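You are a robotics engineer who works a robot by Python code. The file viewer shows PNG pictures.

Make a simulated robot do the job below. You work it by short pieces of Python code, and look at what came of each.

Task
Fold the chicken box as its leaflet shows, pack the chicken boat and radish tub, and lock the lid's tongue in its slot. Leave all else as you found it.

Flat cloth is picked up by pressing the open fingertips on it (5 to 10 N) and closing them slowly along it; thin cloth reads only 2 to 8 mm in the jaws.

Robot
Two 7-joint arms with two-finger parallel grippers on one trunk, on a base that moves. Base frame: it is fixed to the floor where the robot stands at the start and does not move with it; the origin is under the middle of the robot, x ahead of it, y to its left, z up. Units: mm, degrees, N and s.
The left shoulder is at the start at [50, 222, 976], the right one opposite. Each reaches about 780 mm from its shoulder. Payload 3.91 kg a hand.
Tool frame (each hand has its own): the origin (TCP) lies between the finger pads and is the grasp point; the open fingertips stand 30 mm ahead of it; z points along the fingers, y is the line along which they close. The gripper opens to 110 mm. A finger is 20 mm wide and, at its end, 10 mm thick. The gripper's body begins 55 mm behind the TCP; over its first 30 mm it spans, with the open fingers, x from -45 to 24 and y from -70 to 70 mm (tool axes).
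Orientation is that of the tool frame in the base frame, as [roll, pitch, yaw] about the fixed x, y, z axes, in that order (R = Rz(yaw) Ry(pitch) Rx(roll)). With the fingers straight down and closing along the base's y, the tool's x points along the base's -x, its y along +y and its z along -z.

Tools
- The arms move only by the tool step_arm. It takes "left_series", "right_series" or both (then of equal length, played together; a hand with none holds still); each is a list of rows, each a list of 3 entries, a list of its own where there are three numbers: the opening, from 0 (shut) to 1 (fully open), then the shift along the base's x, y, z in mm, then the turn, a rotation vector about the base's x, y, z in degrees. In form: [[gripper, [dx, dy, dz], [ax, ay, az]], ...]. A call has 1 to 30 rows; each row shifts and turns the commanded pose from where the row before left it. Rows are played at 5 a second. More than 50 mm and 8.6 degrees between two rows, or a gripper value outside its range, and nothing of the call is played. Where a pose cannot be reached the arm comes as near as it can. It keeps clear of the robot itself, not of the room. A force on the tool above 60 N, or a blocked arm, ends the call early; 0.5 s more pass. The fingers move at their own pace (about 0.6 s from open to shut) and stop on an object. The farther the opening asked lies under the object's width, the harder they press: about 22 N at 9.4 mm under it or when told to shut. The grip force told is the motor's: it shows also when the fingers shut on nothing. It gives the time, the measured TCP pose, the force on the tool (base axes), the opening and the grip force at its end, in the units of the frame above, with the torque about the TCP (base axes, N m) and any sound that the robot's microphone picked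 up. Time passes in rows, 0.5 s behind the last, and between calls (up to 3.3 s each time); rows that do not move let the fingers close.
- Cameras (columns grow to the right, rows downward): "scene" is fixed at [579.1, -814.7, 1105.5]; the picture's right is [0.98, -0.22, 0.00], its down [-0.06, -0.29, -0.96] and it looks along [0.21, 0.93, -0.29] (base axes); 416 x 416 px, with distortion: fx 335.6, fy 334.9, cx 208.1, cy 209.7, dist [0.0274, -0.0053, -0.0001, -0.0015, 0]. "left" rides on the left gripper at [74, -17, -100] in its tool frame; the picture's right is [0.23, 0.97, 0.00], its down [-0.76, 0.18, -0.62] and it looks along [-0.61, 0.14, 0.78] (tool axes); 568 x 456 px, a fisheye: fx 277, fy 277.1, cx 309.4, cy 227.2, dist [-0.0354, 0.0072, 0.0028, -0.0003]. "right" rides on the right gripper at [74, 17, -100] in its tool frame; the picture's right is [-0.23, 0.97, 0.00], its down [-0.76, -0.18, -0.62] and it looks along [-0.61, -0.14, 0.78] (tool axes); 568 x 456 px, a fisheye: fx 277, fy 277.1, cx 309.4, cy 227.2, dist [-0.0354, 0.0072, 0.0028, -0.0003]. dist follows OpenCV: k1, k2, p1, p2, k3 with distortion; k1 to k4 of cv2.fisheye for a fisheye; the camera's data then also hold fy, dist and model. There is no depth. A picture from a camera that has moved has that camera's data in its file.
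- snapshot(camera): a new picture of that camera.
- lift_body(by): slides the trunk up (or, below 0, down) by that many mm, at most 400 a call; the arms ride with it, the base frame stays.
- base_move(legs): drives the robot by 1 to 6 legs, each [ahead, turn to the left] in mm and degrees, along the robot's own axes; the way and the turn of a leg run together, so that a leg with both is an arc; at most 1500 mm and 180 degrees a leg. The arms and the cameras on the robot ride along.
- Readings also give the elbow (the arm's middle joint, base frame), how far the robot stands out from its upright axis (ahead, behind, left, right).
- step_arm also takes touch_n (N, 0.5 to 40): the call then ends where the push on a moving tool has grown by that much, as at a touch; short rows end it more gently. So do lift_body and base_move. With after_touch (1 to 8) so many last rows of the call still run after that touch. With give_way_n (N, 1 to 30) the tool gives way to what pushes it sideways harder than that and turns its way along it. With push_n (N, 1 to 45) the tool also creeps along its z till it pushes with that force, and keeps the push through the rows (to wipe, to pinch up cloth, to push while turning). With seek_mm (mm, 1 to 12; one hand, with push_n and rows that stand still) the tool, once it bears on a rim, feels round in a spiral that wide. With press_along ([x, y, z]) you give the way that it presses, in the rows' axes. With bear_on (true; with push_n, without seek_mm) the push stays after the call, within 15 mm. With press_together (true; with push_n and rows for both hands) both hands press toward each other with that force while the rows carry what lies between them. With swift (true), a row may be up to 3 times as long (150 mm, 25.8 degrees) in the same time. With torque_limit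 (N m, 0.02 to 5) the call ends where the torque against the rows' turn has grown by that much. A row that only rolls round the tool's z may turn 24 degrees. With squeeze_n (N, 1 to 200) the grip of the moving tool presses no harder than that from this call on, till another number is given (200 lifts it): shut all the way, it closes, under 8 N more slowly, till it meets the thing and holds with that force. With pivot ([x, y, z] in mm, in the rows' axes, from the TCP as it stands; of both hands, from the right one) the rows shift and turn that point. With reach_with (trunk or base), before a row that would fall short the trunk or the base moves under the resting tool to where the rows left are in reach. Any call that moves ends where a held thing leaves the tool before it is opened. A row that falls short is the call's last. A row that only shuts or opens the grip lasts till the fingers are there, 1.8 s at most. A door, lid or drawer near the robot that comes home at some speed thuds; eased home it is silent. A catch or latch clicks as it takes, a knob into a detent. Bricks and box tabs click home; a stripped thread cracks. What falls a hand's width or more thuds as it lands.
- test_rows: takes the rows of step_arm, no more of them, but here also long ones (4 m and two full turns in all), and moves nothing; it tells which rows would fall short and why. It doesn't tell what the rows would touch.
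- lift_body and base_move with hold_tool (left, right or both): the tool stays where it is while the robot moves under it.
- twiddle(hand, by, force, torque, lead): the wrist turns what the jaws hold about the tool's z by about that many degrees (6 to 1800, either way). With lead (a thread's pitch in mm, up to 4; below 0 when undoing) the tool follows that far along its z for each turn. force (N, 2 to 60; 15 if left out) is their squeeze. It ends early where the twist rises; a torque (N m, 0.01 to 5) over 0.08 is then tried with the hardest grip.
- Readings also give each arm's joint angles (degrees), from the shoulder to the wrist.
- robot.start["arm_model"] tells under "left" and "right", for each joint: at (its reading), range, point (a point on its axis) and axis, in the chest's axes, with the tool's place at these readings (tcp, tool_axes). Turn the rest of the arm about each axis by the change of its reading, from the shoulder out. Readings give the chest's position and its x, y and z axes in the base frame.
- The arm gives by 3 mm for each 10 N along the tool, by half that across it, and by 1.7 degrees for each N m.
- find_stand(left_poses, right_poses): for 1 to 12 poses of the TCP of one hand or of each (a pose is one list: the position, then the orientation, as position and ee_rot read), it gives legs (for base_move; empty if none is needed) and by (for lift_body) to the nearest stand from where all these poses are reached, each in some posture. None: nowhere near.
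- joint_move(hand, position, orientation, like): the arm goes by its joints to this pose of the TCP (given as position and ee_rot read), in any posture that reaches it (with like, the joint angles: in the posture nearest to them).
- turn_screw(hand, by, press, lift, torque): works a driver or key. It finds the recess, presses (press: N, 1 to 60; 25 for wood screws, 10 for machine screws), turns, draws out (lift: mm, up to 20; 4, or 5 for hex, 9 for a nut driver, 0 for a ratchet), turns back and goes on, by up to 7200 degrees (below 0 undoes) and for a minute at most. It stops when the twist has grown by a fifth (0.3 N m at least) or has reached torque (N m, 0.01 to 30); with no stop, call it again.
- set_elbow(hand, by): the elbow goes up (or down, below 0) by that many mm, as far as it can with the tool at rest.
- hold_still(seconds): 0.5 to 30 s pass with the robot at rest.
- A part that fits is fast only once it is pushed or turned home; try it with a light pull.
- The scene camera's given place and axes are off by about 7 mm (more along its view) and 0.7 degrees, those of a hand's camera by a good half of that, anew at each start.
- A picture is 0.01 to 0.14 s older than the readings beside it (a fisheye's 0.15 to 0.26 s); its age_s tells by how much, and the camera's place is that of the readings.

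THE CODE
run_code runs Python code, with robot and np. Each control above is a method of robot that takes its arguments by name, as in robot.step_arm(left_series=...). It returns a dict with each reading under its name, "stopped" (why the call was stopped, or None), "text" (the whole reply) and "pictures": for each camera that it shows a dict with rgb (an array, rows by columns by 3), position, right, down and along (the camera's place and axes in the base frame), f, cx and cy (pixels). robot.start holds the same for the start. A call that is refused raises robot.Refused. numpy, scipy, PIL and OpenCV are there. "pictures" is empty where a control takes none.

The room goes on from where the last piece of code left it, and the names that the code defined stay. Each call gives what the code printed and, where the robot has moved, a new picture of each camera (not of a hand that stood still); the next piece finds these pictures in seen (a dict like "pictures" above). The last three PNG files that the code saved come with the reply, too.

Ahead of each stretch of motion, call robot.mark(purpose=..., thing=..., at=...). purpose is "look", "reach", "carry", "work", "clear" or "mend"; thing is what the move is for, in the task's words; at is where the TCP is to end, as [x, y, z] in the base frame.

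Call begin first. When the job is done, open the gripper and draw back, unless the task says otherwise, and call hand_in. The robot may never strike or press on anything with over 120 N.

Request:
begin()

```text
The code runs in /workdir/runs/start0.
clock: 0.0
left_position: [387.1, 113.5, 917.6]
left_ee_rot: [180.0, 0.0, -180.0]
left_force: [0.0, -0.1, 0.6]
left_torque: [0.0, 0.02, 0.0]
left_grip_width: 110.1
left_gripper_force: 0.0
left_joint angles: [89.8, 31.6, -63.8, 107.6, -81.7, 114.8, -102.2]
left_elbow: [310.7, 360.2, 981.1]
right_position: [423.7, -194.0, 942.4]
right_ee_rot: [179.9, 0.0, -180.0]
right_force: [-0.8, -0.2, 0.2]
right_torque: [0.0, 0.02, 0.0]
right_grip_width: 109.8
right_gripper_force: 0.0
right_joint angles: [95.9, 42.6, -67.4, 100.3, 99.8, -115.2, 60.8]
right_elbow: [280.8, -409.8, 1007.1]
trunk travel left (down, up): [-218.0, 265.0]
robot x, y, heading: [1.3, -1.6, 0.2]
stands out: [470.0, 293.0, 431.0, 481.0]
chest position: [0.3, -0.2, 976.3]
chest axes: [[1.0, 0.0, 0.0], [0.0, 1.0, 0.0], [0.0, 0.0, 1.0]]
at 0 s; pictures: scene, right, left
```

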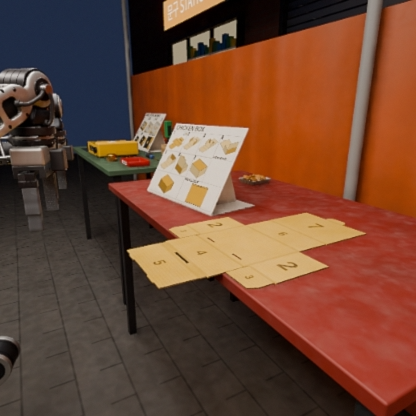

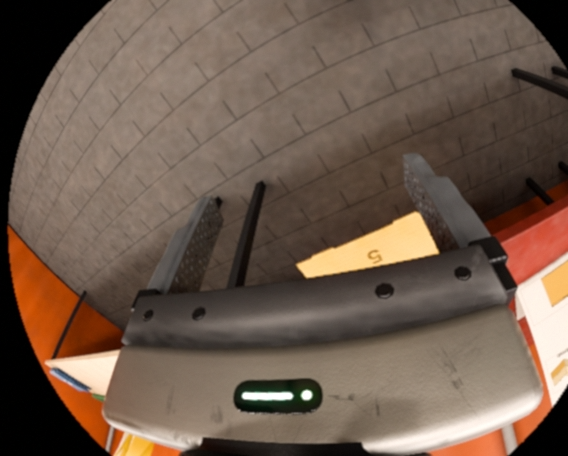

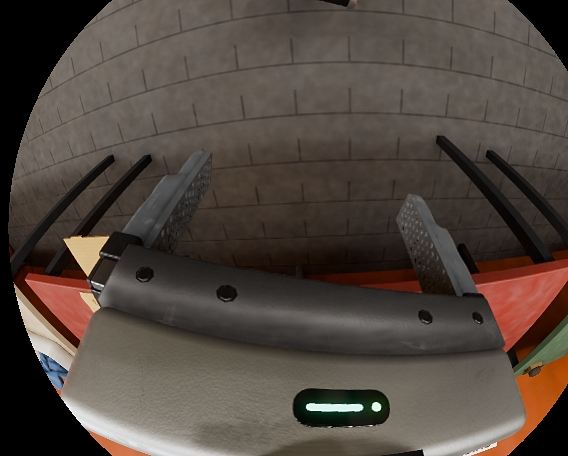

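```python
from PIL import Image
import cv2
print(robot.start.keys())
for k,v in robot.start['pictures'].items():
    print(k,{a:(b if a!='rgb' else b.shape) for a,b in v.items()})
print(robot.start['arm_model'])
im=robot.start['pictures']['scene']['rgb']
Image.fromarray(im).resize((1248,1248),Image.LANCZOS).save('s.png')
Image.fromarray(im[110:230,135:285]).resize((1200,960),Image.LANCZOS).save('s2.png')
Image.fromarray(im[195:305,115:375]).resize((1560,660),Image.LANCZOS).save('s3.png')
```

```text
dict_keys(['stopped', 'text', 'clock', 'left_position', 'left_ee_rot', 'left_force', 'left_torque', 'left_grip_width', 'left_gripper_force', 'left_joint angles', 'left_elbow', 'right_position', 'right_ee_rot', 'right_force', 'right_torque', 'right_grip_width', 'right_gripper_force', 'right_joint angles', 'right_elbow', 'trunk travel left (down, up)', 'robot x, y, heading', 'stands out', 'chest position', 'chest axes', 'pictures', 'arm_model'])
scene {'position': array([ 579.1, -814.7, 1105.5]), 'right': array([ 0.9757, -0.2191,  0.    ]), 'down': array([-0.0641, -0.2854, -0.9563]), 'along': array([ 0.2095,  0.9331, -0.2925]), 'f': 335.6, 'cx': 208.1, 'cy': 209.7, 'fy': 334.9, 'dist': array([ 0.0274, -0.0053, -0.0001, -0.0015,  0.    ]), 'model': 'radial', 'age_s': 0.031, 'rgb': (416, 416, 3)}
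right {'position': array([ 350.8, -176.7, 1043.2]), 'right': array([2.261e-01, 9.741e-01, 3.000e-04]), 'down': array([ 0.7616, -0.177 ,  0.6235]), 'along': array([ 0.6073, -0.1408, -0.7819]), 'f': 277.0, 'cx': 309.4, 'cy': 227.2, 'fy': 277.1, 'dist': array([-0.0354,  0.0072,  0.0028, -0.0003]), 'model': 'fisheye', 'age_s': 0.193, 'rgb': (456, 568, 3)}
left {'position': array([ 313.6,   95.2, 1017. ]), 'right': array([-0.2264,  0.974 , -0.    ]), 'down': array([0.7616, 0.1771, 0.6234]), 'along': array([ 0.6072,  0.1411, -0.7819]), 'f': 277.0, 'cx': 309.4, 'cy': 227.2, 'fy': 277.1, 'dist': array([-0.0354,  0.0072,  0.0028, -0.0003]), 'model': 'fisheye', 'age_s': 0.243, 'rgb': (456, 568, 3)}
{'left': {'at': [89.84, 31.61, -63.83, 107.59, -81.74, 114.84, -102.25], 'range': [[-66.0, 170.0], [-23.0, 147.0], [-147.0, 147.0], [2.0, 144.0], [-164.0, 164.0], [-115.0, 115.0], [-172.0, 172.0]], 'point': [[50.0, 157.8, 0.0], [50.0, 222.2, 0.0], [126.0, 269.0, -0.2], [312.9, 362.9, 8.1], [349.7, 286.6, 49.4], [387.3, 112.8, 131.6], [387.3, 112.9, 76.6]], 'axis': [[0.0, -1.0, 0.0], [0.0028, 0.0, 1.0], [-0.8516, -0.5241, 0.0024], [0.2286, -0.3756, -0.8981], [-0.1921, 0.887, -0.4199], [0.9773, 0.2118, 0.0002], [-0.0002, -0.0002, 1.0]], 'slides': [False, False, False, False, False, False, False], 'tcp': [387.3, 112.9, -58.4], 'tool_axes': [[-1.0, 0.0003, -0.0002], [0.0003, 1.0, 0.0002], [0.0002, 0.0002, -1.0]]}, 'right': {'at': [95.85, 42.57, -67.41, 100.28, 99.76, -115.17, 60.75], 'range': [[-66.0, 170.0], [-23.0, 147.0], [-147.0, 147.0], [2.0, 144.0], [-164.0, 164.0], [-115.0, 115.0], [-172.0, 172.0]], 'point': [[50.0, -157.8, 0.0], [50.0, -222.2, 0.0], [115.4, -282.6, 6.7], [279.7, -410.0, 31.3], [336.9, -348.1, 73.5], [423.5, -193.4, 156.8], [423.5, -193.4, 101.8]], 'axis': [[0.0, -1.0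, 0.0], [0.102, 0.0, -0.9948], [0.7326, -0.6765, 0.0751], [-0.3527, -0.2829, 0.8919], [0.4421, 0.7897, 0.4253], [0.8726, -0.4885, 0.0], [0.0001, 0.0001, -1.0]], 'slides': [False, False, False, False, False, False, False], 'tcp': [423.5, -193.4, -33.2], 'tool_axes': [[-1.0, -0.0001, -0.0001], [-0.0001, 1.0, 0.0001], [0.0001, 0.0001, -1.0]]}}
at 0 s; pictures: s.png, s2.png, s3.png
```

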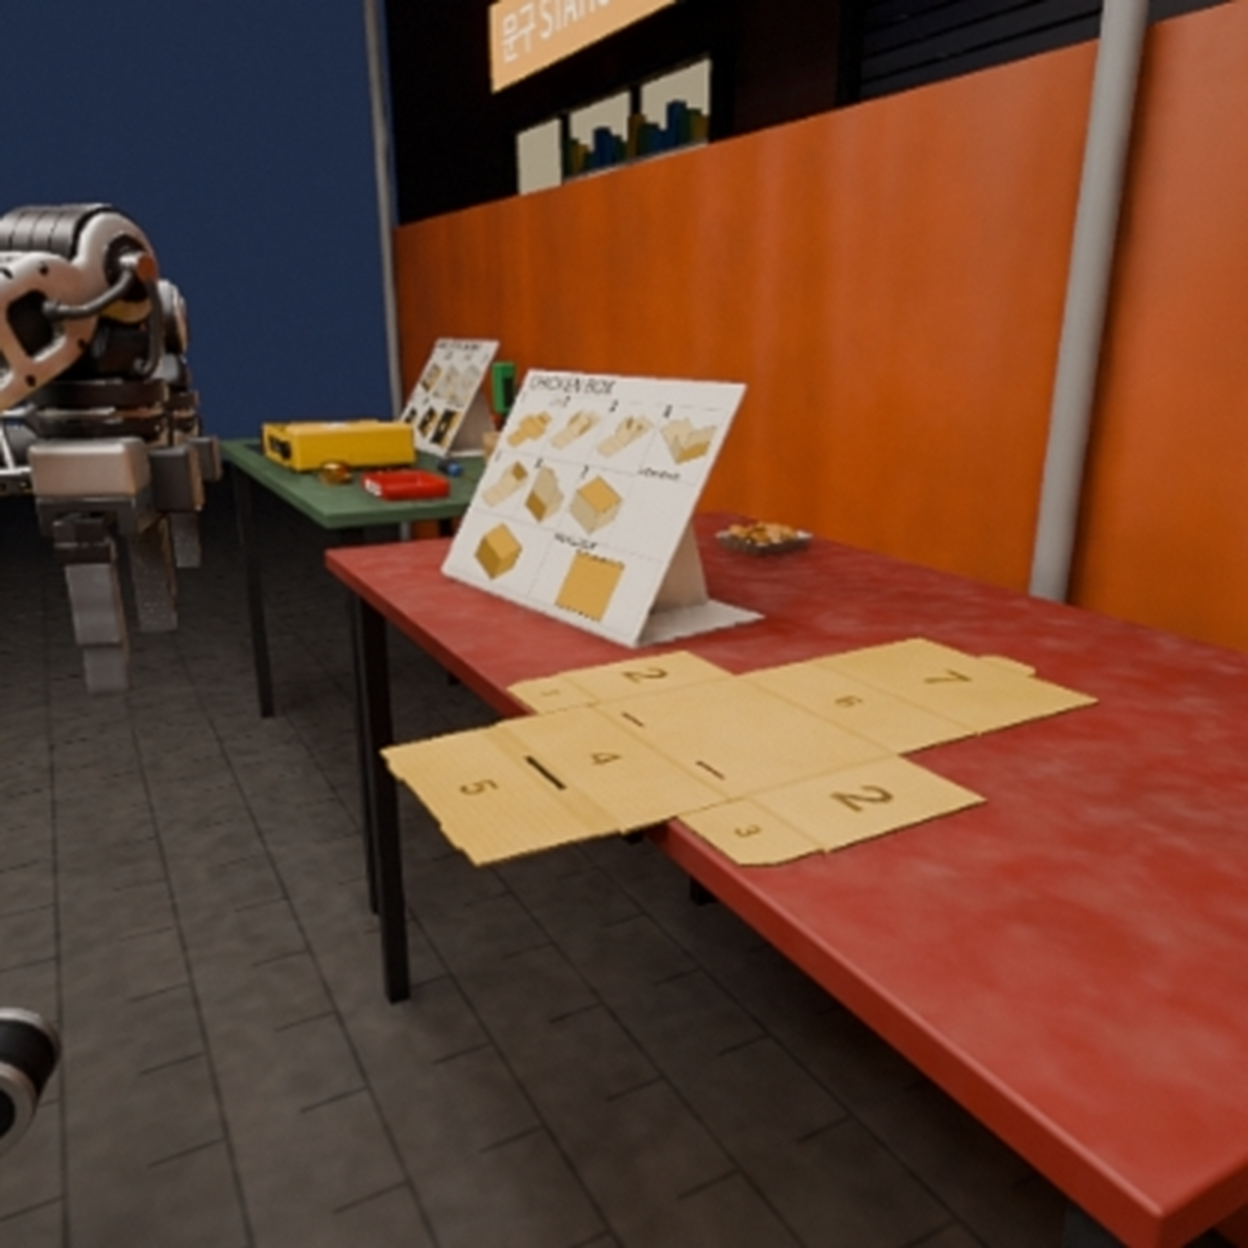

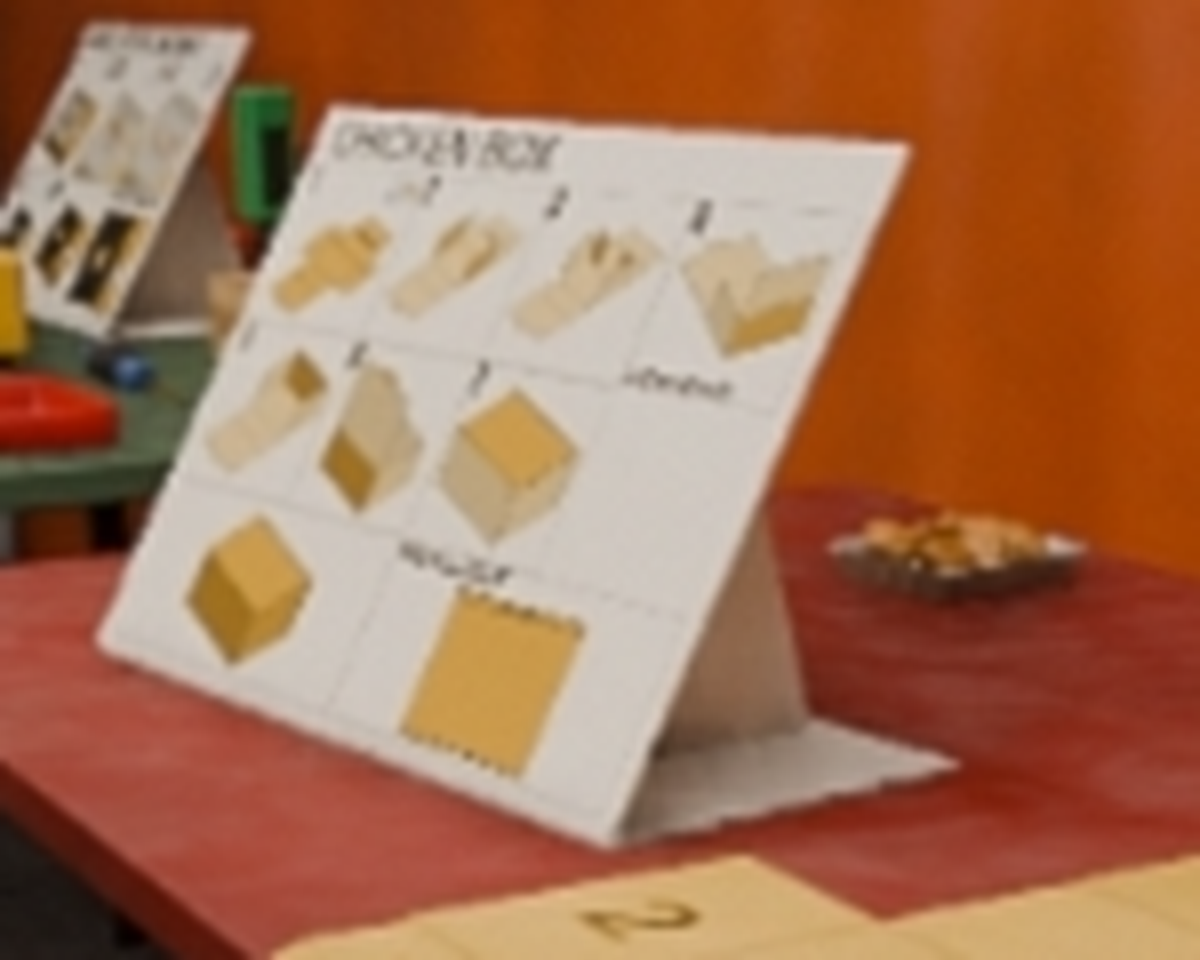

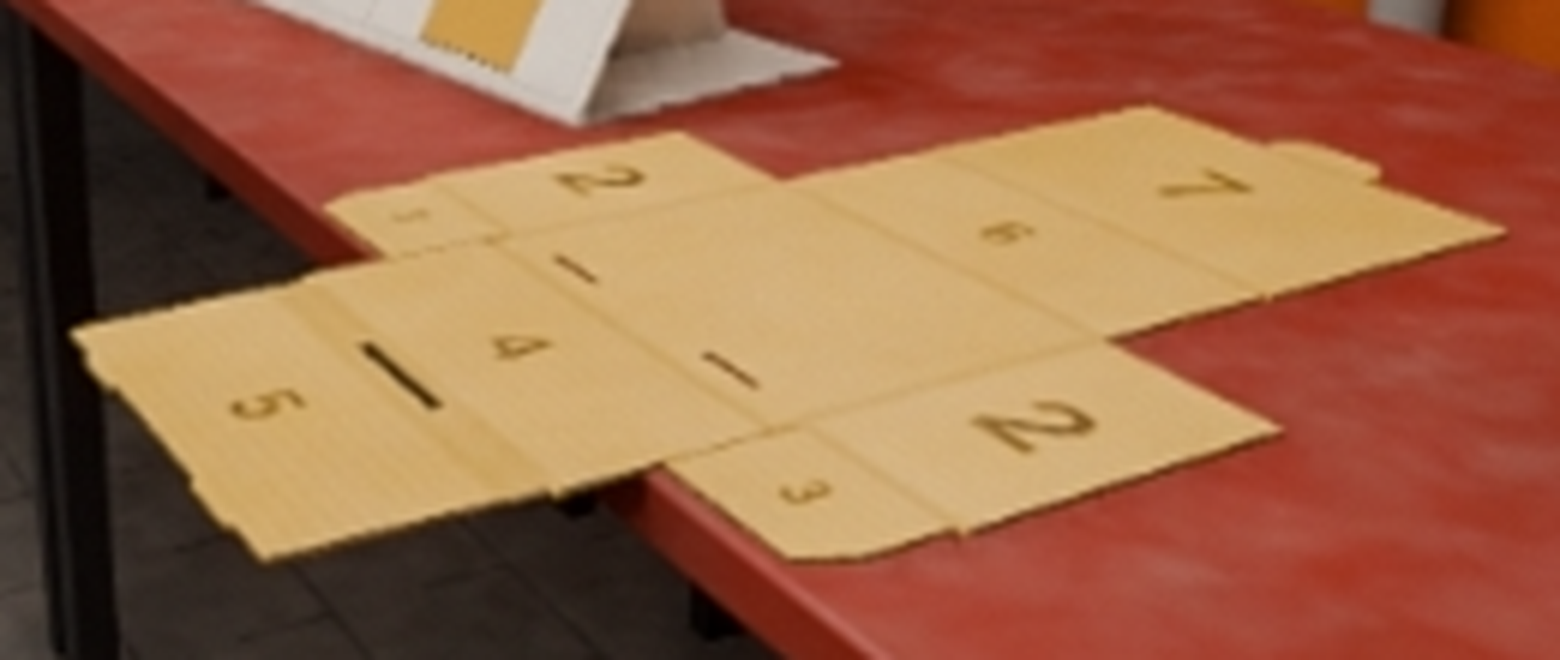

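```python
from scipy.spatial.transform import Rotation as Rot
def ray(c,u,v):
    K=np.array([[c['f'],0,c['cx']],[0,c.get('fy',c['f']),c['cy']],[0,0,1.]])
    p=np.array([[[u,v]]],float)
    if c.get('model')=='fisheye':
        x=(u-c['cx'])/c['f']; y=(v-c['cy'])/c['fy']; td=np.hypot(x,y); k=c['dist']; t=td
        for _ in range(30):
            t=t-(t*(1+k[0]*t**2+k[1]*t**4+k[2]*t**6+k[3]*t**8)-td)/(1+3*k[0]*t**2+5*k[1]*t**4+7*k[2]*t**6+9*k[3]*t**8)
        s=np.sin(t)/max(td,1e-9); d=np.array([x*s,y*s,np.cos(t)])
    else:
        q=cv2.undistortPoints(p,K,np.array(c['dist']))[0,0]; d=np.array([q[0],q[1],1.])
    w=d[0]*np.array(c['right'])+d[1]*np.array(c['down'])+d[2]*np.array(c['along'])
    return np.array(c['position'],float), w/np.linalg.norm(w)
def proj(c,P):
    P=np.atleast_2d(np.array(P,float))-c['position']
    X=P@c['right'];Y=P@c['down'];Z=P@c['along'];k=c['dist']
    if c.get('model')=='fisheye':
        r=np.hypot(X,Y);t=np.arctan2(r,Z);td=t*(1+k[0]*t**2+k[1]*t**4+k[2]*t**6+k[3]*t**8)
        s=td/np.maximum(r,1e-9);x=X*s;y=Y*s
    else:
        a=X/Z;b=Y/Z;r2=a*a+b*b;f=1+k[0]*r2+k[1]*r2**2+k[4]*r2**3
        x=a*f+2*k[2]*a*b+k[3]*(r2+2*a*a);y=b*f+k[2]*(r2+2*b*b)+2*k[3]*a*b
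    return np.stack([x*c['f']+c['cx'],y*c['fy']+c['cy']],-1)
def onz(c,u,v,z):
    o,d=ray(c,u,v);return o+d*(z-o[2])/d[2]
def tri(*obs):
    A=np.zeros((3,3));b=np.zeros(3);rs=[]
    for c,u,v in obs:
        o,d=ray(c,u,v);M=np.eye(3)-np.outer(d,d);A+=M;b+=M@o;rs.append((o,M))
    p=np.linalg.solve(A,b);return p,[round(float(np.linalg.norm(M@(p-o))),1) for o,M in rs]
def plane_view(c,o,ex,ey,w,h,s=2.0):
    # image of the plane o+a*ex+b*ey, s px per mm
    a,b=np.meshgrid(np.arange(int(w*s))/s,np.arange(int(h*s))/s)
    P=np.array(o,float)+a[...,None]*np.array(ex,float)+b[...,None]*np.array(ey,float)
    uv=proj(c,P.reshape(-1,3)).reshape(*a.shape,2).astype(np.float32)
    return cv2.remap(c['rgb'],uv[...,0],uv[...,1],cv2.INTER_CUBIC)
def crop(c,u0,v0,u1,v1,name,s=None,grid=True):
    im=c['rgb'][v0:v1,u0:u1]; s=s or max(1,int(1100/max(u1-u0,v1-v0)))
    im=cv2.resize(im,None,fx=s,fy=s,interpolation=cv2.INTER_CUBIC).copy()
    if grid:
        st=10 if s>=6 else (20 if s>=3 else 50)
        for u in range((u0//st+1)*st,u1,st):
            x=int((u-u0+.5)*s);cv2.line(im,(x,0),(x,8),(0,255,255),1);cv2.putText(im,str(u),(x-12,20),0,.4,(0,255,255),1)
        for v in range((v0//st+1)*st,v1,st):
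            y=int((v-v0+.5)*s);cv2.line(im,(0,y),(8,y),(0,255,255),1);cv2.putText(im,str(v),(10,y+4),0,.4,(0,255,255),1)
    Image.fromarray(im).save(name)
np.set_printoptions(precision=1,suppress=True,linewidth=150)
S0=robot.start['pictures']
sc=S0['scene']
print(tri((sc,126.5,250),(S0['right'],418,211)))
print(tri((sc,159,288),(S0['right'],297,263)))
print(tri((sc,126.5,250),(S0['left'],63,238)))
crop(S0['right'],280,140,568,400,'a.png')
crop(S0['left'],0,200,200,400,'b.png')
```

```text
(array([551.3, -92.1, 794.8]), [2.0, 2.0])
(array([ 611. , -253.8,  782.8]), [1.1, 1.1])
(array([ 553. , -180.9,  831.7]), [3.8, 3.8])
at 0 s; pictures: a.png, b.png
```

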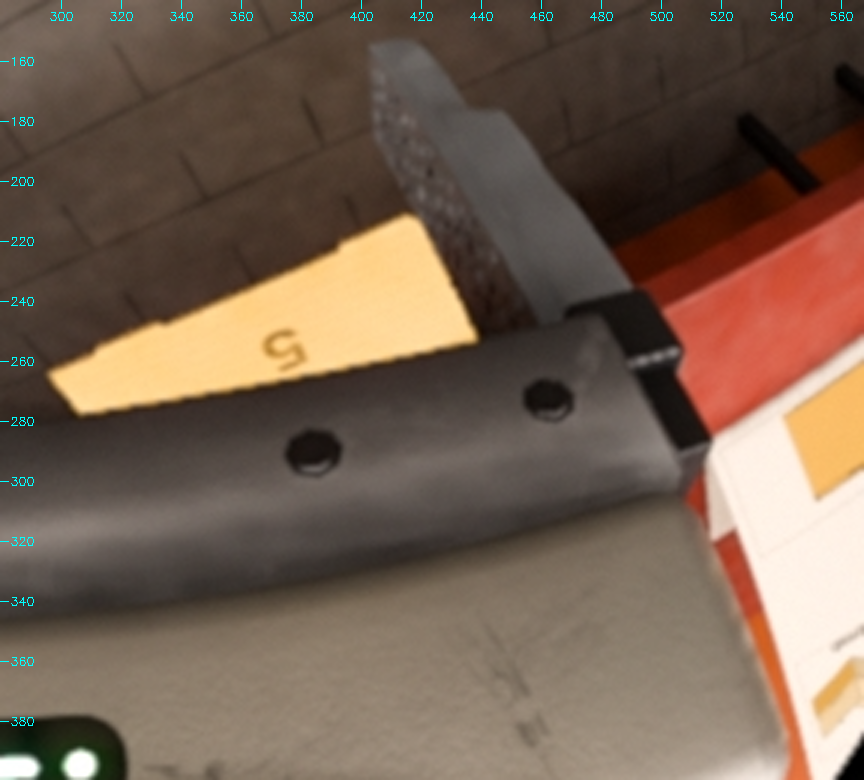

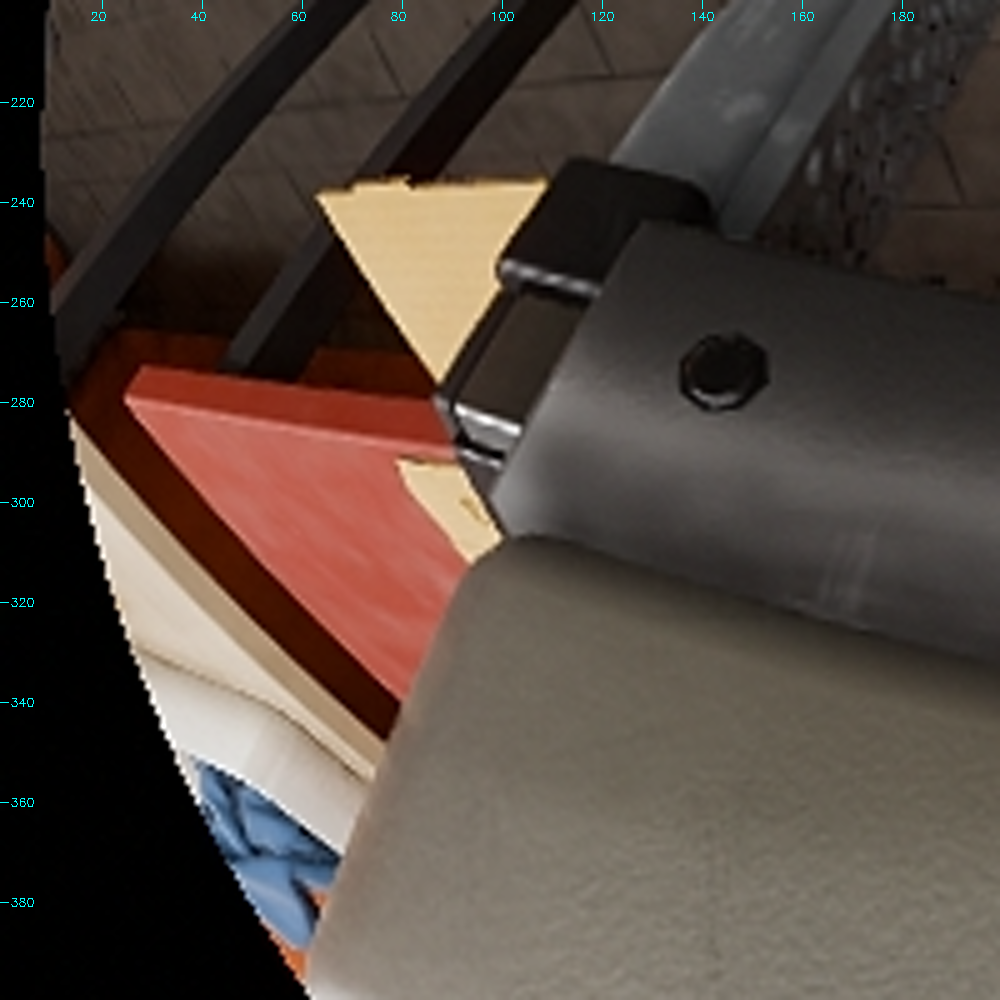

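```python
print(tri((sc,159,288),(S0['right'],296,264),(S0['left'],62,238)))
print('table corner',tri((sc,386,405),(S0['left'],24,279)))
z0=782
for n,(u,v) in dict(tc=(386,405),tc2=(108,184),leafR=(212,214),leafL=(147,190),boat=(254,184),lid=(365,234),lid2=(306,213)).items(): print(n,onz(sc,u,v,z0))
def topview(c,z,x0,x1,y0,y1,name,s=1.5,step=50):
    im=plane_view(c,[x1,y1,z],[0,-1,0],[-1,0,0],y1-y0,x1-x0,s).copy()
    for x in range(int(np.ceil(x0/step))*step,int(x1),step):
        r=int((x1-x)*s);cv2.line(im,(0,r),(10,r),(0,255,255),1);cv2.putText(im,str(x),(12,r+4),0,.4,(0,255,255),1)
        for y in range(int(np.ceil(y0/step))*step,int(y1),step):
            cv2.circle(im,(int((y1-y)*s),r),1,(0,255,255),-1)
    for y in range(int(np.ceil(y0/step))*step,int(y1),step):
        q=int((y1-y)*s);cv2.line(im,(q,0),(q,10),(0,255,255),1);cv2.putText(im,str(y),(q-14,22),0,.4,(0,255,255),1)
    Image.fromarray(im).save(name)
topview(sc,z0,500,1500,-600,700,'t.png',s=1.0)
```

```text
(array([ 610.9, -255. ,  783.2]), [1.2, 0.6, 1.0])
table corner (array([ 843.6, -561.6,  778.3]), [0.8, 0.8])
tc [ 841.6 -563.8  782. ]
tc2 [467.8 689.5 782. ]
leafR [812.6 169.1 782. ]
leafL [628.3 540.  782. ]
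boat [1092.6  550.9  782. ]
lid [1169.   -89.7  782. ]
lid2 [1107.6  113.7  782. ]
at 0 s; pictures: t.png
```

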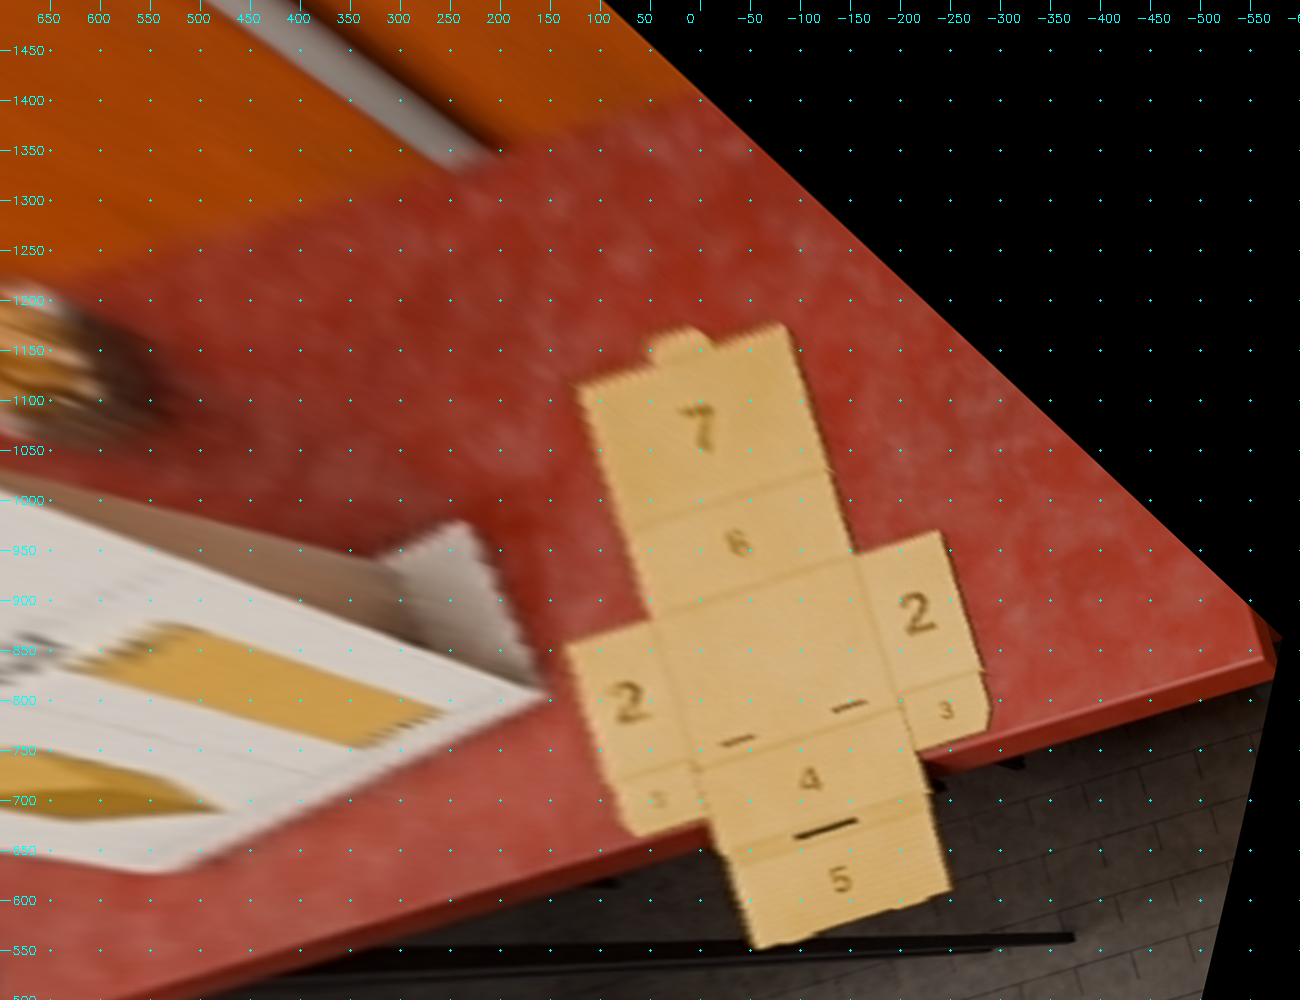

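```python
AM=robot.start['arm_model']
ST=dict(robot.start)
def eul2R(e): return Rot.from_euler('xyz',e,degrees=True).as_matrix()
def R2eul(R): return Rot.from_matrix(R).as_euler('xyz',degrees=True)
def rv(v): return Rot.from_rotvec(np.radians(np.array(v,float))).as_matrix()
def Rz(a): return rv([0,0,a])
def Ry(a): return rv([0,a,0])
def Rx(a): return rv([a,0,0])
DOWN=np.diag([-1.,1,-1])
def pose(h): return np.array(ST[h+'_position'],float), eul2R(ST[h+'_ee_rot'])
GR={'left':1.0,'right':1.0}
def upd(r,show=True):
    for k,v in r.items():
        if k!='pictures': ST[k]=v
    if show: print(r['text'])
    return r
def fk(h,q):
    m=AM[h];R=np.eye(3);t=np.zeros(3);pts=[];axs=[]
    for i in range(7):
        p=R@np.array(m['point'][i])+t;a=R@np.array(m['axis'][i]);a/=np.linalg.norm(a);pts.append(p);axs.append(a)
        D=rv(a*(q[i]-m['at'][i]));R=D@R;t=D@(t-p)+p
    return R@np.array(m['tcp'])+t, R@np.array(m['tool_axes']).T, np.array(pts), np.array(axs)
def seg(p0,R0,p1,R1,n):
    w=Rot.from_matrix(R1@R0.T).as_rotvec(degrees=True)
    return [(p0+(p1-p0)*(i/n), rv(w*i/n)@R0) for i in range(1,n+1)]
def nrows(p0,R0,p1,R1,v=40,w=8):
    return max(1,int(np.ceil(max(np.linalg.norm(p1-p0)/v,np.degrees(Rot.from_matrix(R1@R0.T).magnitude())/w))))
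def torows(p0,R0,path,g):
    rows=[]
    for i,(p,R) in enumerate(path):
        gi=g[i] if hasattr(g,'__len__') else g
        rows.append([float(gi),[float(x) for x in p-p0],[float(x) for x in Rot.from_matrix(R@R0.T).as_rotvec(degrees=True)]]);p0,R0=p,R
    return rows
def plan(steps,start=None):
    # steps: list of dict(left=(p,R,g), right=(p,R,g), v=, w=, n=)
    hs=[h for h in('left','right') if any(h in s for s in steps)]
    cur={h:(start[h] if start and h in start else pose(h)) for h in hs};g=dict(GR);rows={h:[] for h in hs}
    for s in steps:
        tg={}
        for h in hs:
            t=s.get(h,(None,None,None));t=tuple(t)+(None,)*(3-len(t))
            tg[h]=(cur[h][0] if t[0] is None else np.array(t[0],float),cur[h][1] if t[1] is None else t[1])
            if t[2] is not None:g[h]=t[2]
        n=max([nrows(*cur[h],*tg[h],s.get('v',40),s.get('w',8)) for h in hs]+[s.get('n',1)])
        for h in hs:
            rows[h]+=torows(*cur[h],seg(*cur[h],*tg[h],n),g[h]);cur[h]=tg[h]
    return {h+'_series':rows[h] for h in hs}
def run(rows,show=True,**kw):
    n=len(next(iter(rows.values())))
    for i in range(0,n,30):
        part={k:v[i:i+30] for k,v in rows.items()}
        r=robot.step_arm(**part,**kw);upd(r,False)
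        for k,v in part.items(): GR[k.split('_')[0]]=v[-1][0]
        if r['stopped']:break
    if show: print(r['text'])
    return r
for h in('left','right'): print(fk(h,ST[h+'_joint angles'])[0]+ST['chest position'])
rows=plan([dict(left=([600,300,1050-180],Rz(18)@Ry(-47)@DOWN),right=([600,-190,1080-180],Rz(16)@Ry(-25)@DOWN))])
print(robot.test_rows(**rows)['text'])
```

```text
[387.4 112.5 917.8]
[ 423.6 -193.8  943.5]
every row is in reach
at 0 s; pictures: scene
```

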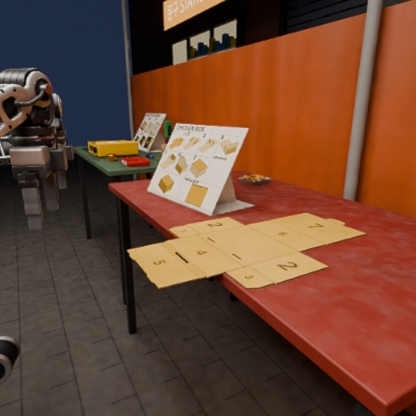

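```python
robot.mark(purpose='look',thing='leaflet and chicken box blank',at=[610,310,1045])
upd(robot.lift_body(by=150),False)
r=run(plan([dict(left=([610,310,1045],Rz(18)@Ry(-47)@DOWN),right=([680,-140,1060],Rz(16.5)@Ry(-20)@DOWN))]))
```

```text
clock: 4.8
left_position: [610.2, 312.2, 1045.6]
left_ee_rot: [179.7, 46.8, -162.3]
left_force: [0.3, -0.1, -0.8]
left_torque: [0.02, -0.01, -0.01]
left_grip_width: 110.1
left_gripper_force: 0.0
left_joint angles: [91.1, 51.4, -82.4, 92.8, -129.7, 74.7, -118.0]
left_elbow: [250.4, 442.0, 1130.3]
right_position: [677.9, -139.8, 1061.9]
right_ee_rot: [-179.8, 19.7, -163.5]
right_force: [0.2, 0.0, 0.8]
right_torque: [-0.03, 0.01, -0.01]
right_grip_width: 109.8
right_gripper_force: 0.1
right_joint angles: [99.4, 4.4, -79.9, 22.3, 82.8, -83.1, 1.5]
right_elbow: [342.9, -223.8, 1179.4]
left joints allow a turn about the tool's z of: [60.0, -320.0]
right joints allow a turn about the tool's z of: [170.0, -170.0]
trunk travel left (down, up): [-368.0, 115.0]
robot x, y, heading: [1.3, -1.6, 0.2]
stands out: [715.0, 293.0, 508.0, 293.0]
chest position: [-0.0, -0.2, 1125.7]
chest axes: [[1.0, 0.0, 0.0001], [0.0, 1.0, -0.0001], [-0.0001, 0.0001, 1.0]]
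at 5 s; pictures: scene, right, left
```

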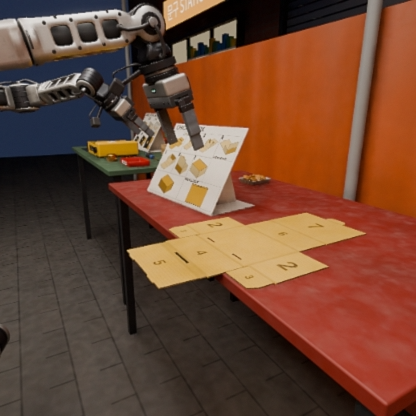

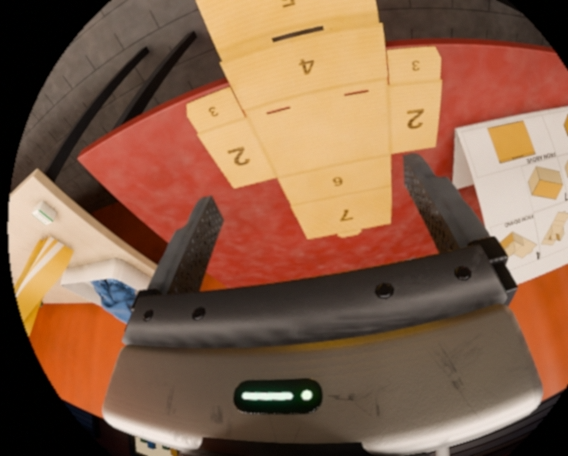

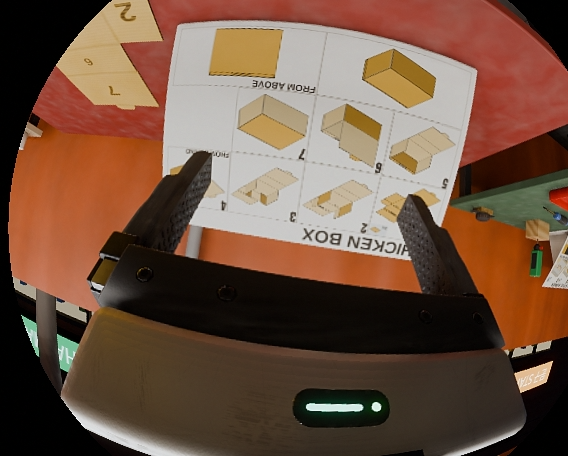

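```python
S1=dict(seen)
L=S1['left'];Rr=S1['right']
bl=onz(L,477,69,780);br=onz(L,177,24,780);print(bl,br)
print(tri((L,177,24),(Rr,455,128),(sc,212,215)))
print(tri((L,477,69),(sc,147,190)))
ex=(br-bl)/np.linalg.norm(br-bl);nrm=np.cross([0,0,1],ex);up=np.array([0,0,1])*np.cos(np.radians(25))+nrm*np.sin(np.radians(25))
im=plane_view(L,bl+up*320-ex*10,ex,-up,450,330,3.2)
Image.fromarray(im).save('leaf.png')
topview(Rr,782,600,1220,-340,220,'t.png',s=2)
crop(Rr,170,0,460,250,'a.png')
```

```text
[640.7 542.9 780. ] [824.5 157.9 780. ]
(array([814.3, 156.4, 782.3]), [6.0, 5.7, 4.6])
(array([632.1, 533.4, 786.3]), [4.8, 4.8])
at 5 s; pictures: leaf.png, t.png, a.png
```

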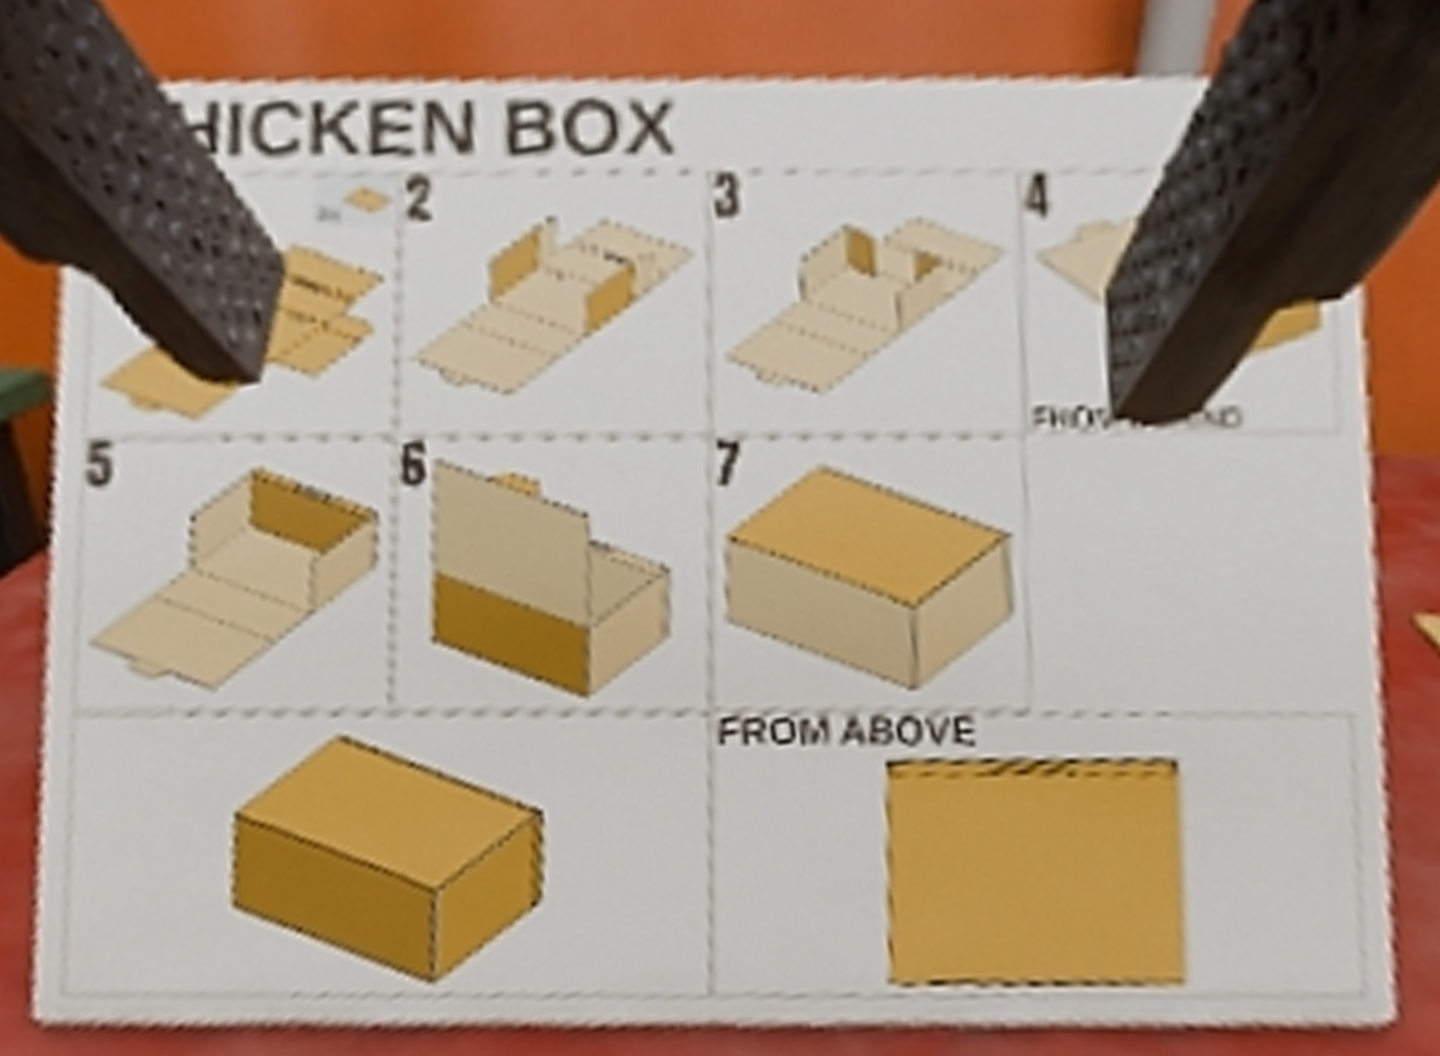

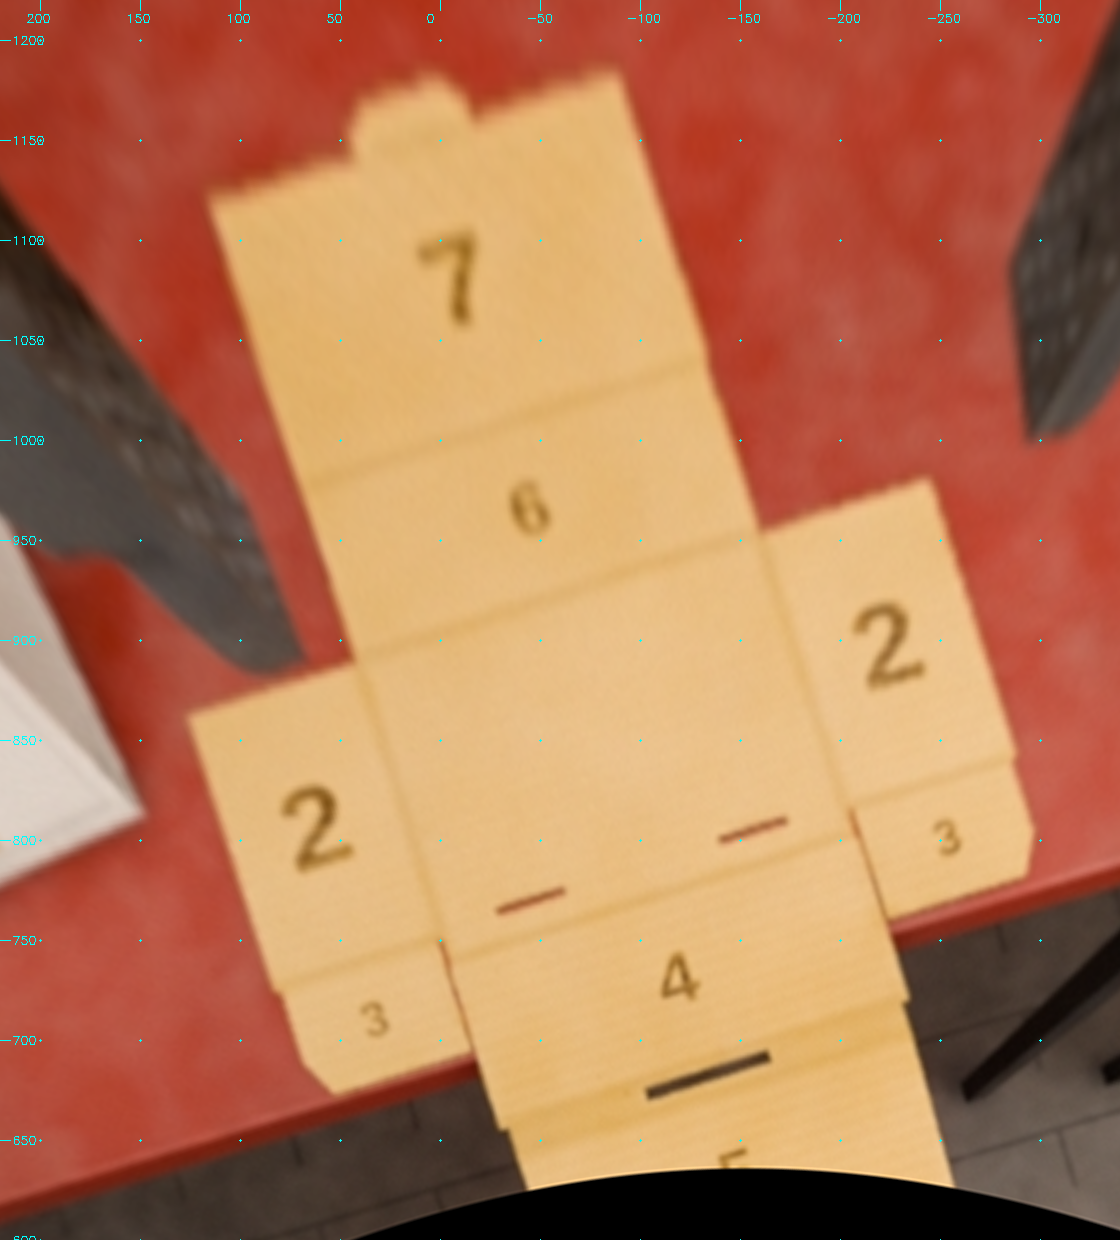

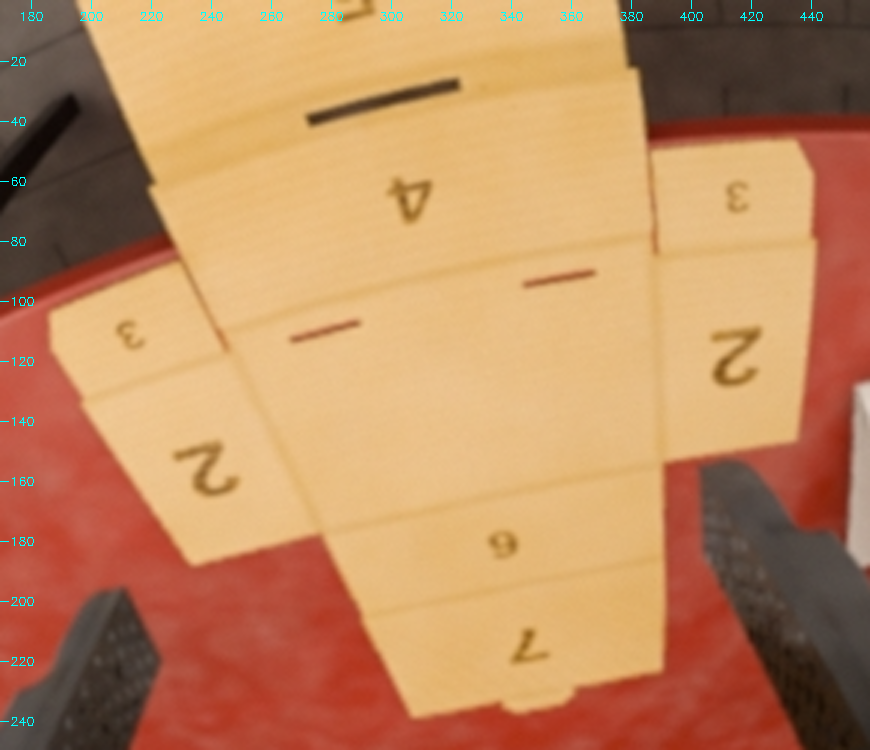

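```python
def frameview(c,O,ang,u0,u1,v0,v1,name,s=2.5,step=20,lines=None):
    U=Rz(ang)[:,0];V=Rz(ang)[:,1];O=np.array(O,float)
    im=plane_view(c,O+U*u1+V*v1,-V,-U,v1-v0,u1-u0,s).copy()
    for x in range(int(np.ceil(u0/step))*step,int(u1),step):
        r=int((u1-x)*s);cv2.line(im,(0,r),(10,r),(0,255,255),1);cv2.putText(im,str(x),(12,r+4),0,.4,(0,255,255),1)
        for y in range(int(np.ceil(v0/step))*step,int(v1),step):
            cv2.circle(im,(int((v1-y)*s),r),1,(0,100,255),-1)
    for y in range(int(np.ceil(v0/step))*step,int(v1),step):
        q=int((v1-y)*s);cv2.line(im,(q,0),(q,10),(0,255,255),1);cv2.putText(im,str(y),(q-14,22),0,.4,(0,255,255),1)
    for ln in (lines or []):
        p=np.array([[(v1-b)*s,(u1-a)*s] for a,b in ln]).round().astype(np.int32);cv2.polylines(im,[p],False,(0,0,255),1)
    Image.fromarray(im).save(name)
frameview(Rr,[770.5,-106,782],17.5,-130,230,-220,220,'t.png',s=3)
frameview(Rr,[770.5,-106,782],17.5,130,450,-140,140,'t2.png',s=3)
frameview(S0['right'],[770.5,-106,782],17.5,-230,-100,-140,140,'t3.png',s=4)
```

```text
at 5 s; pictures: t.png, t2.png, t3.png
```

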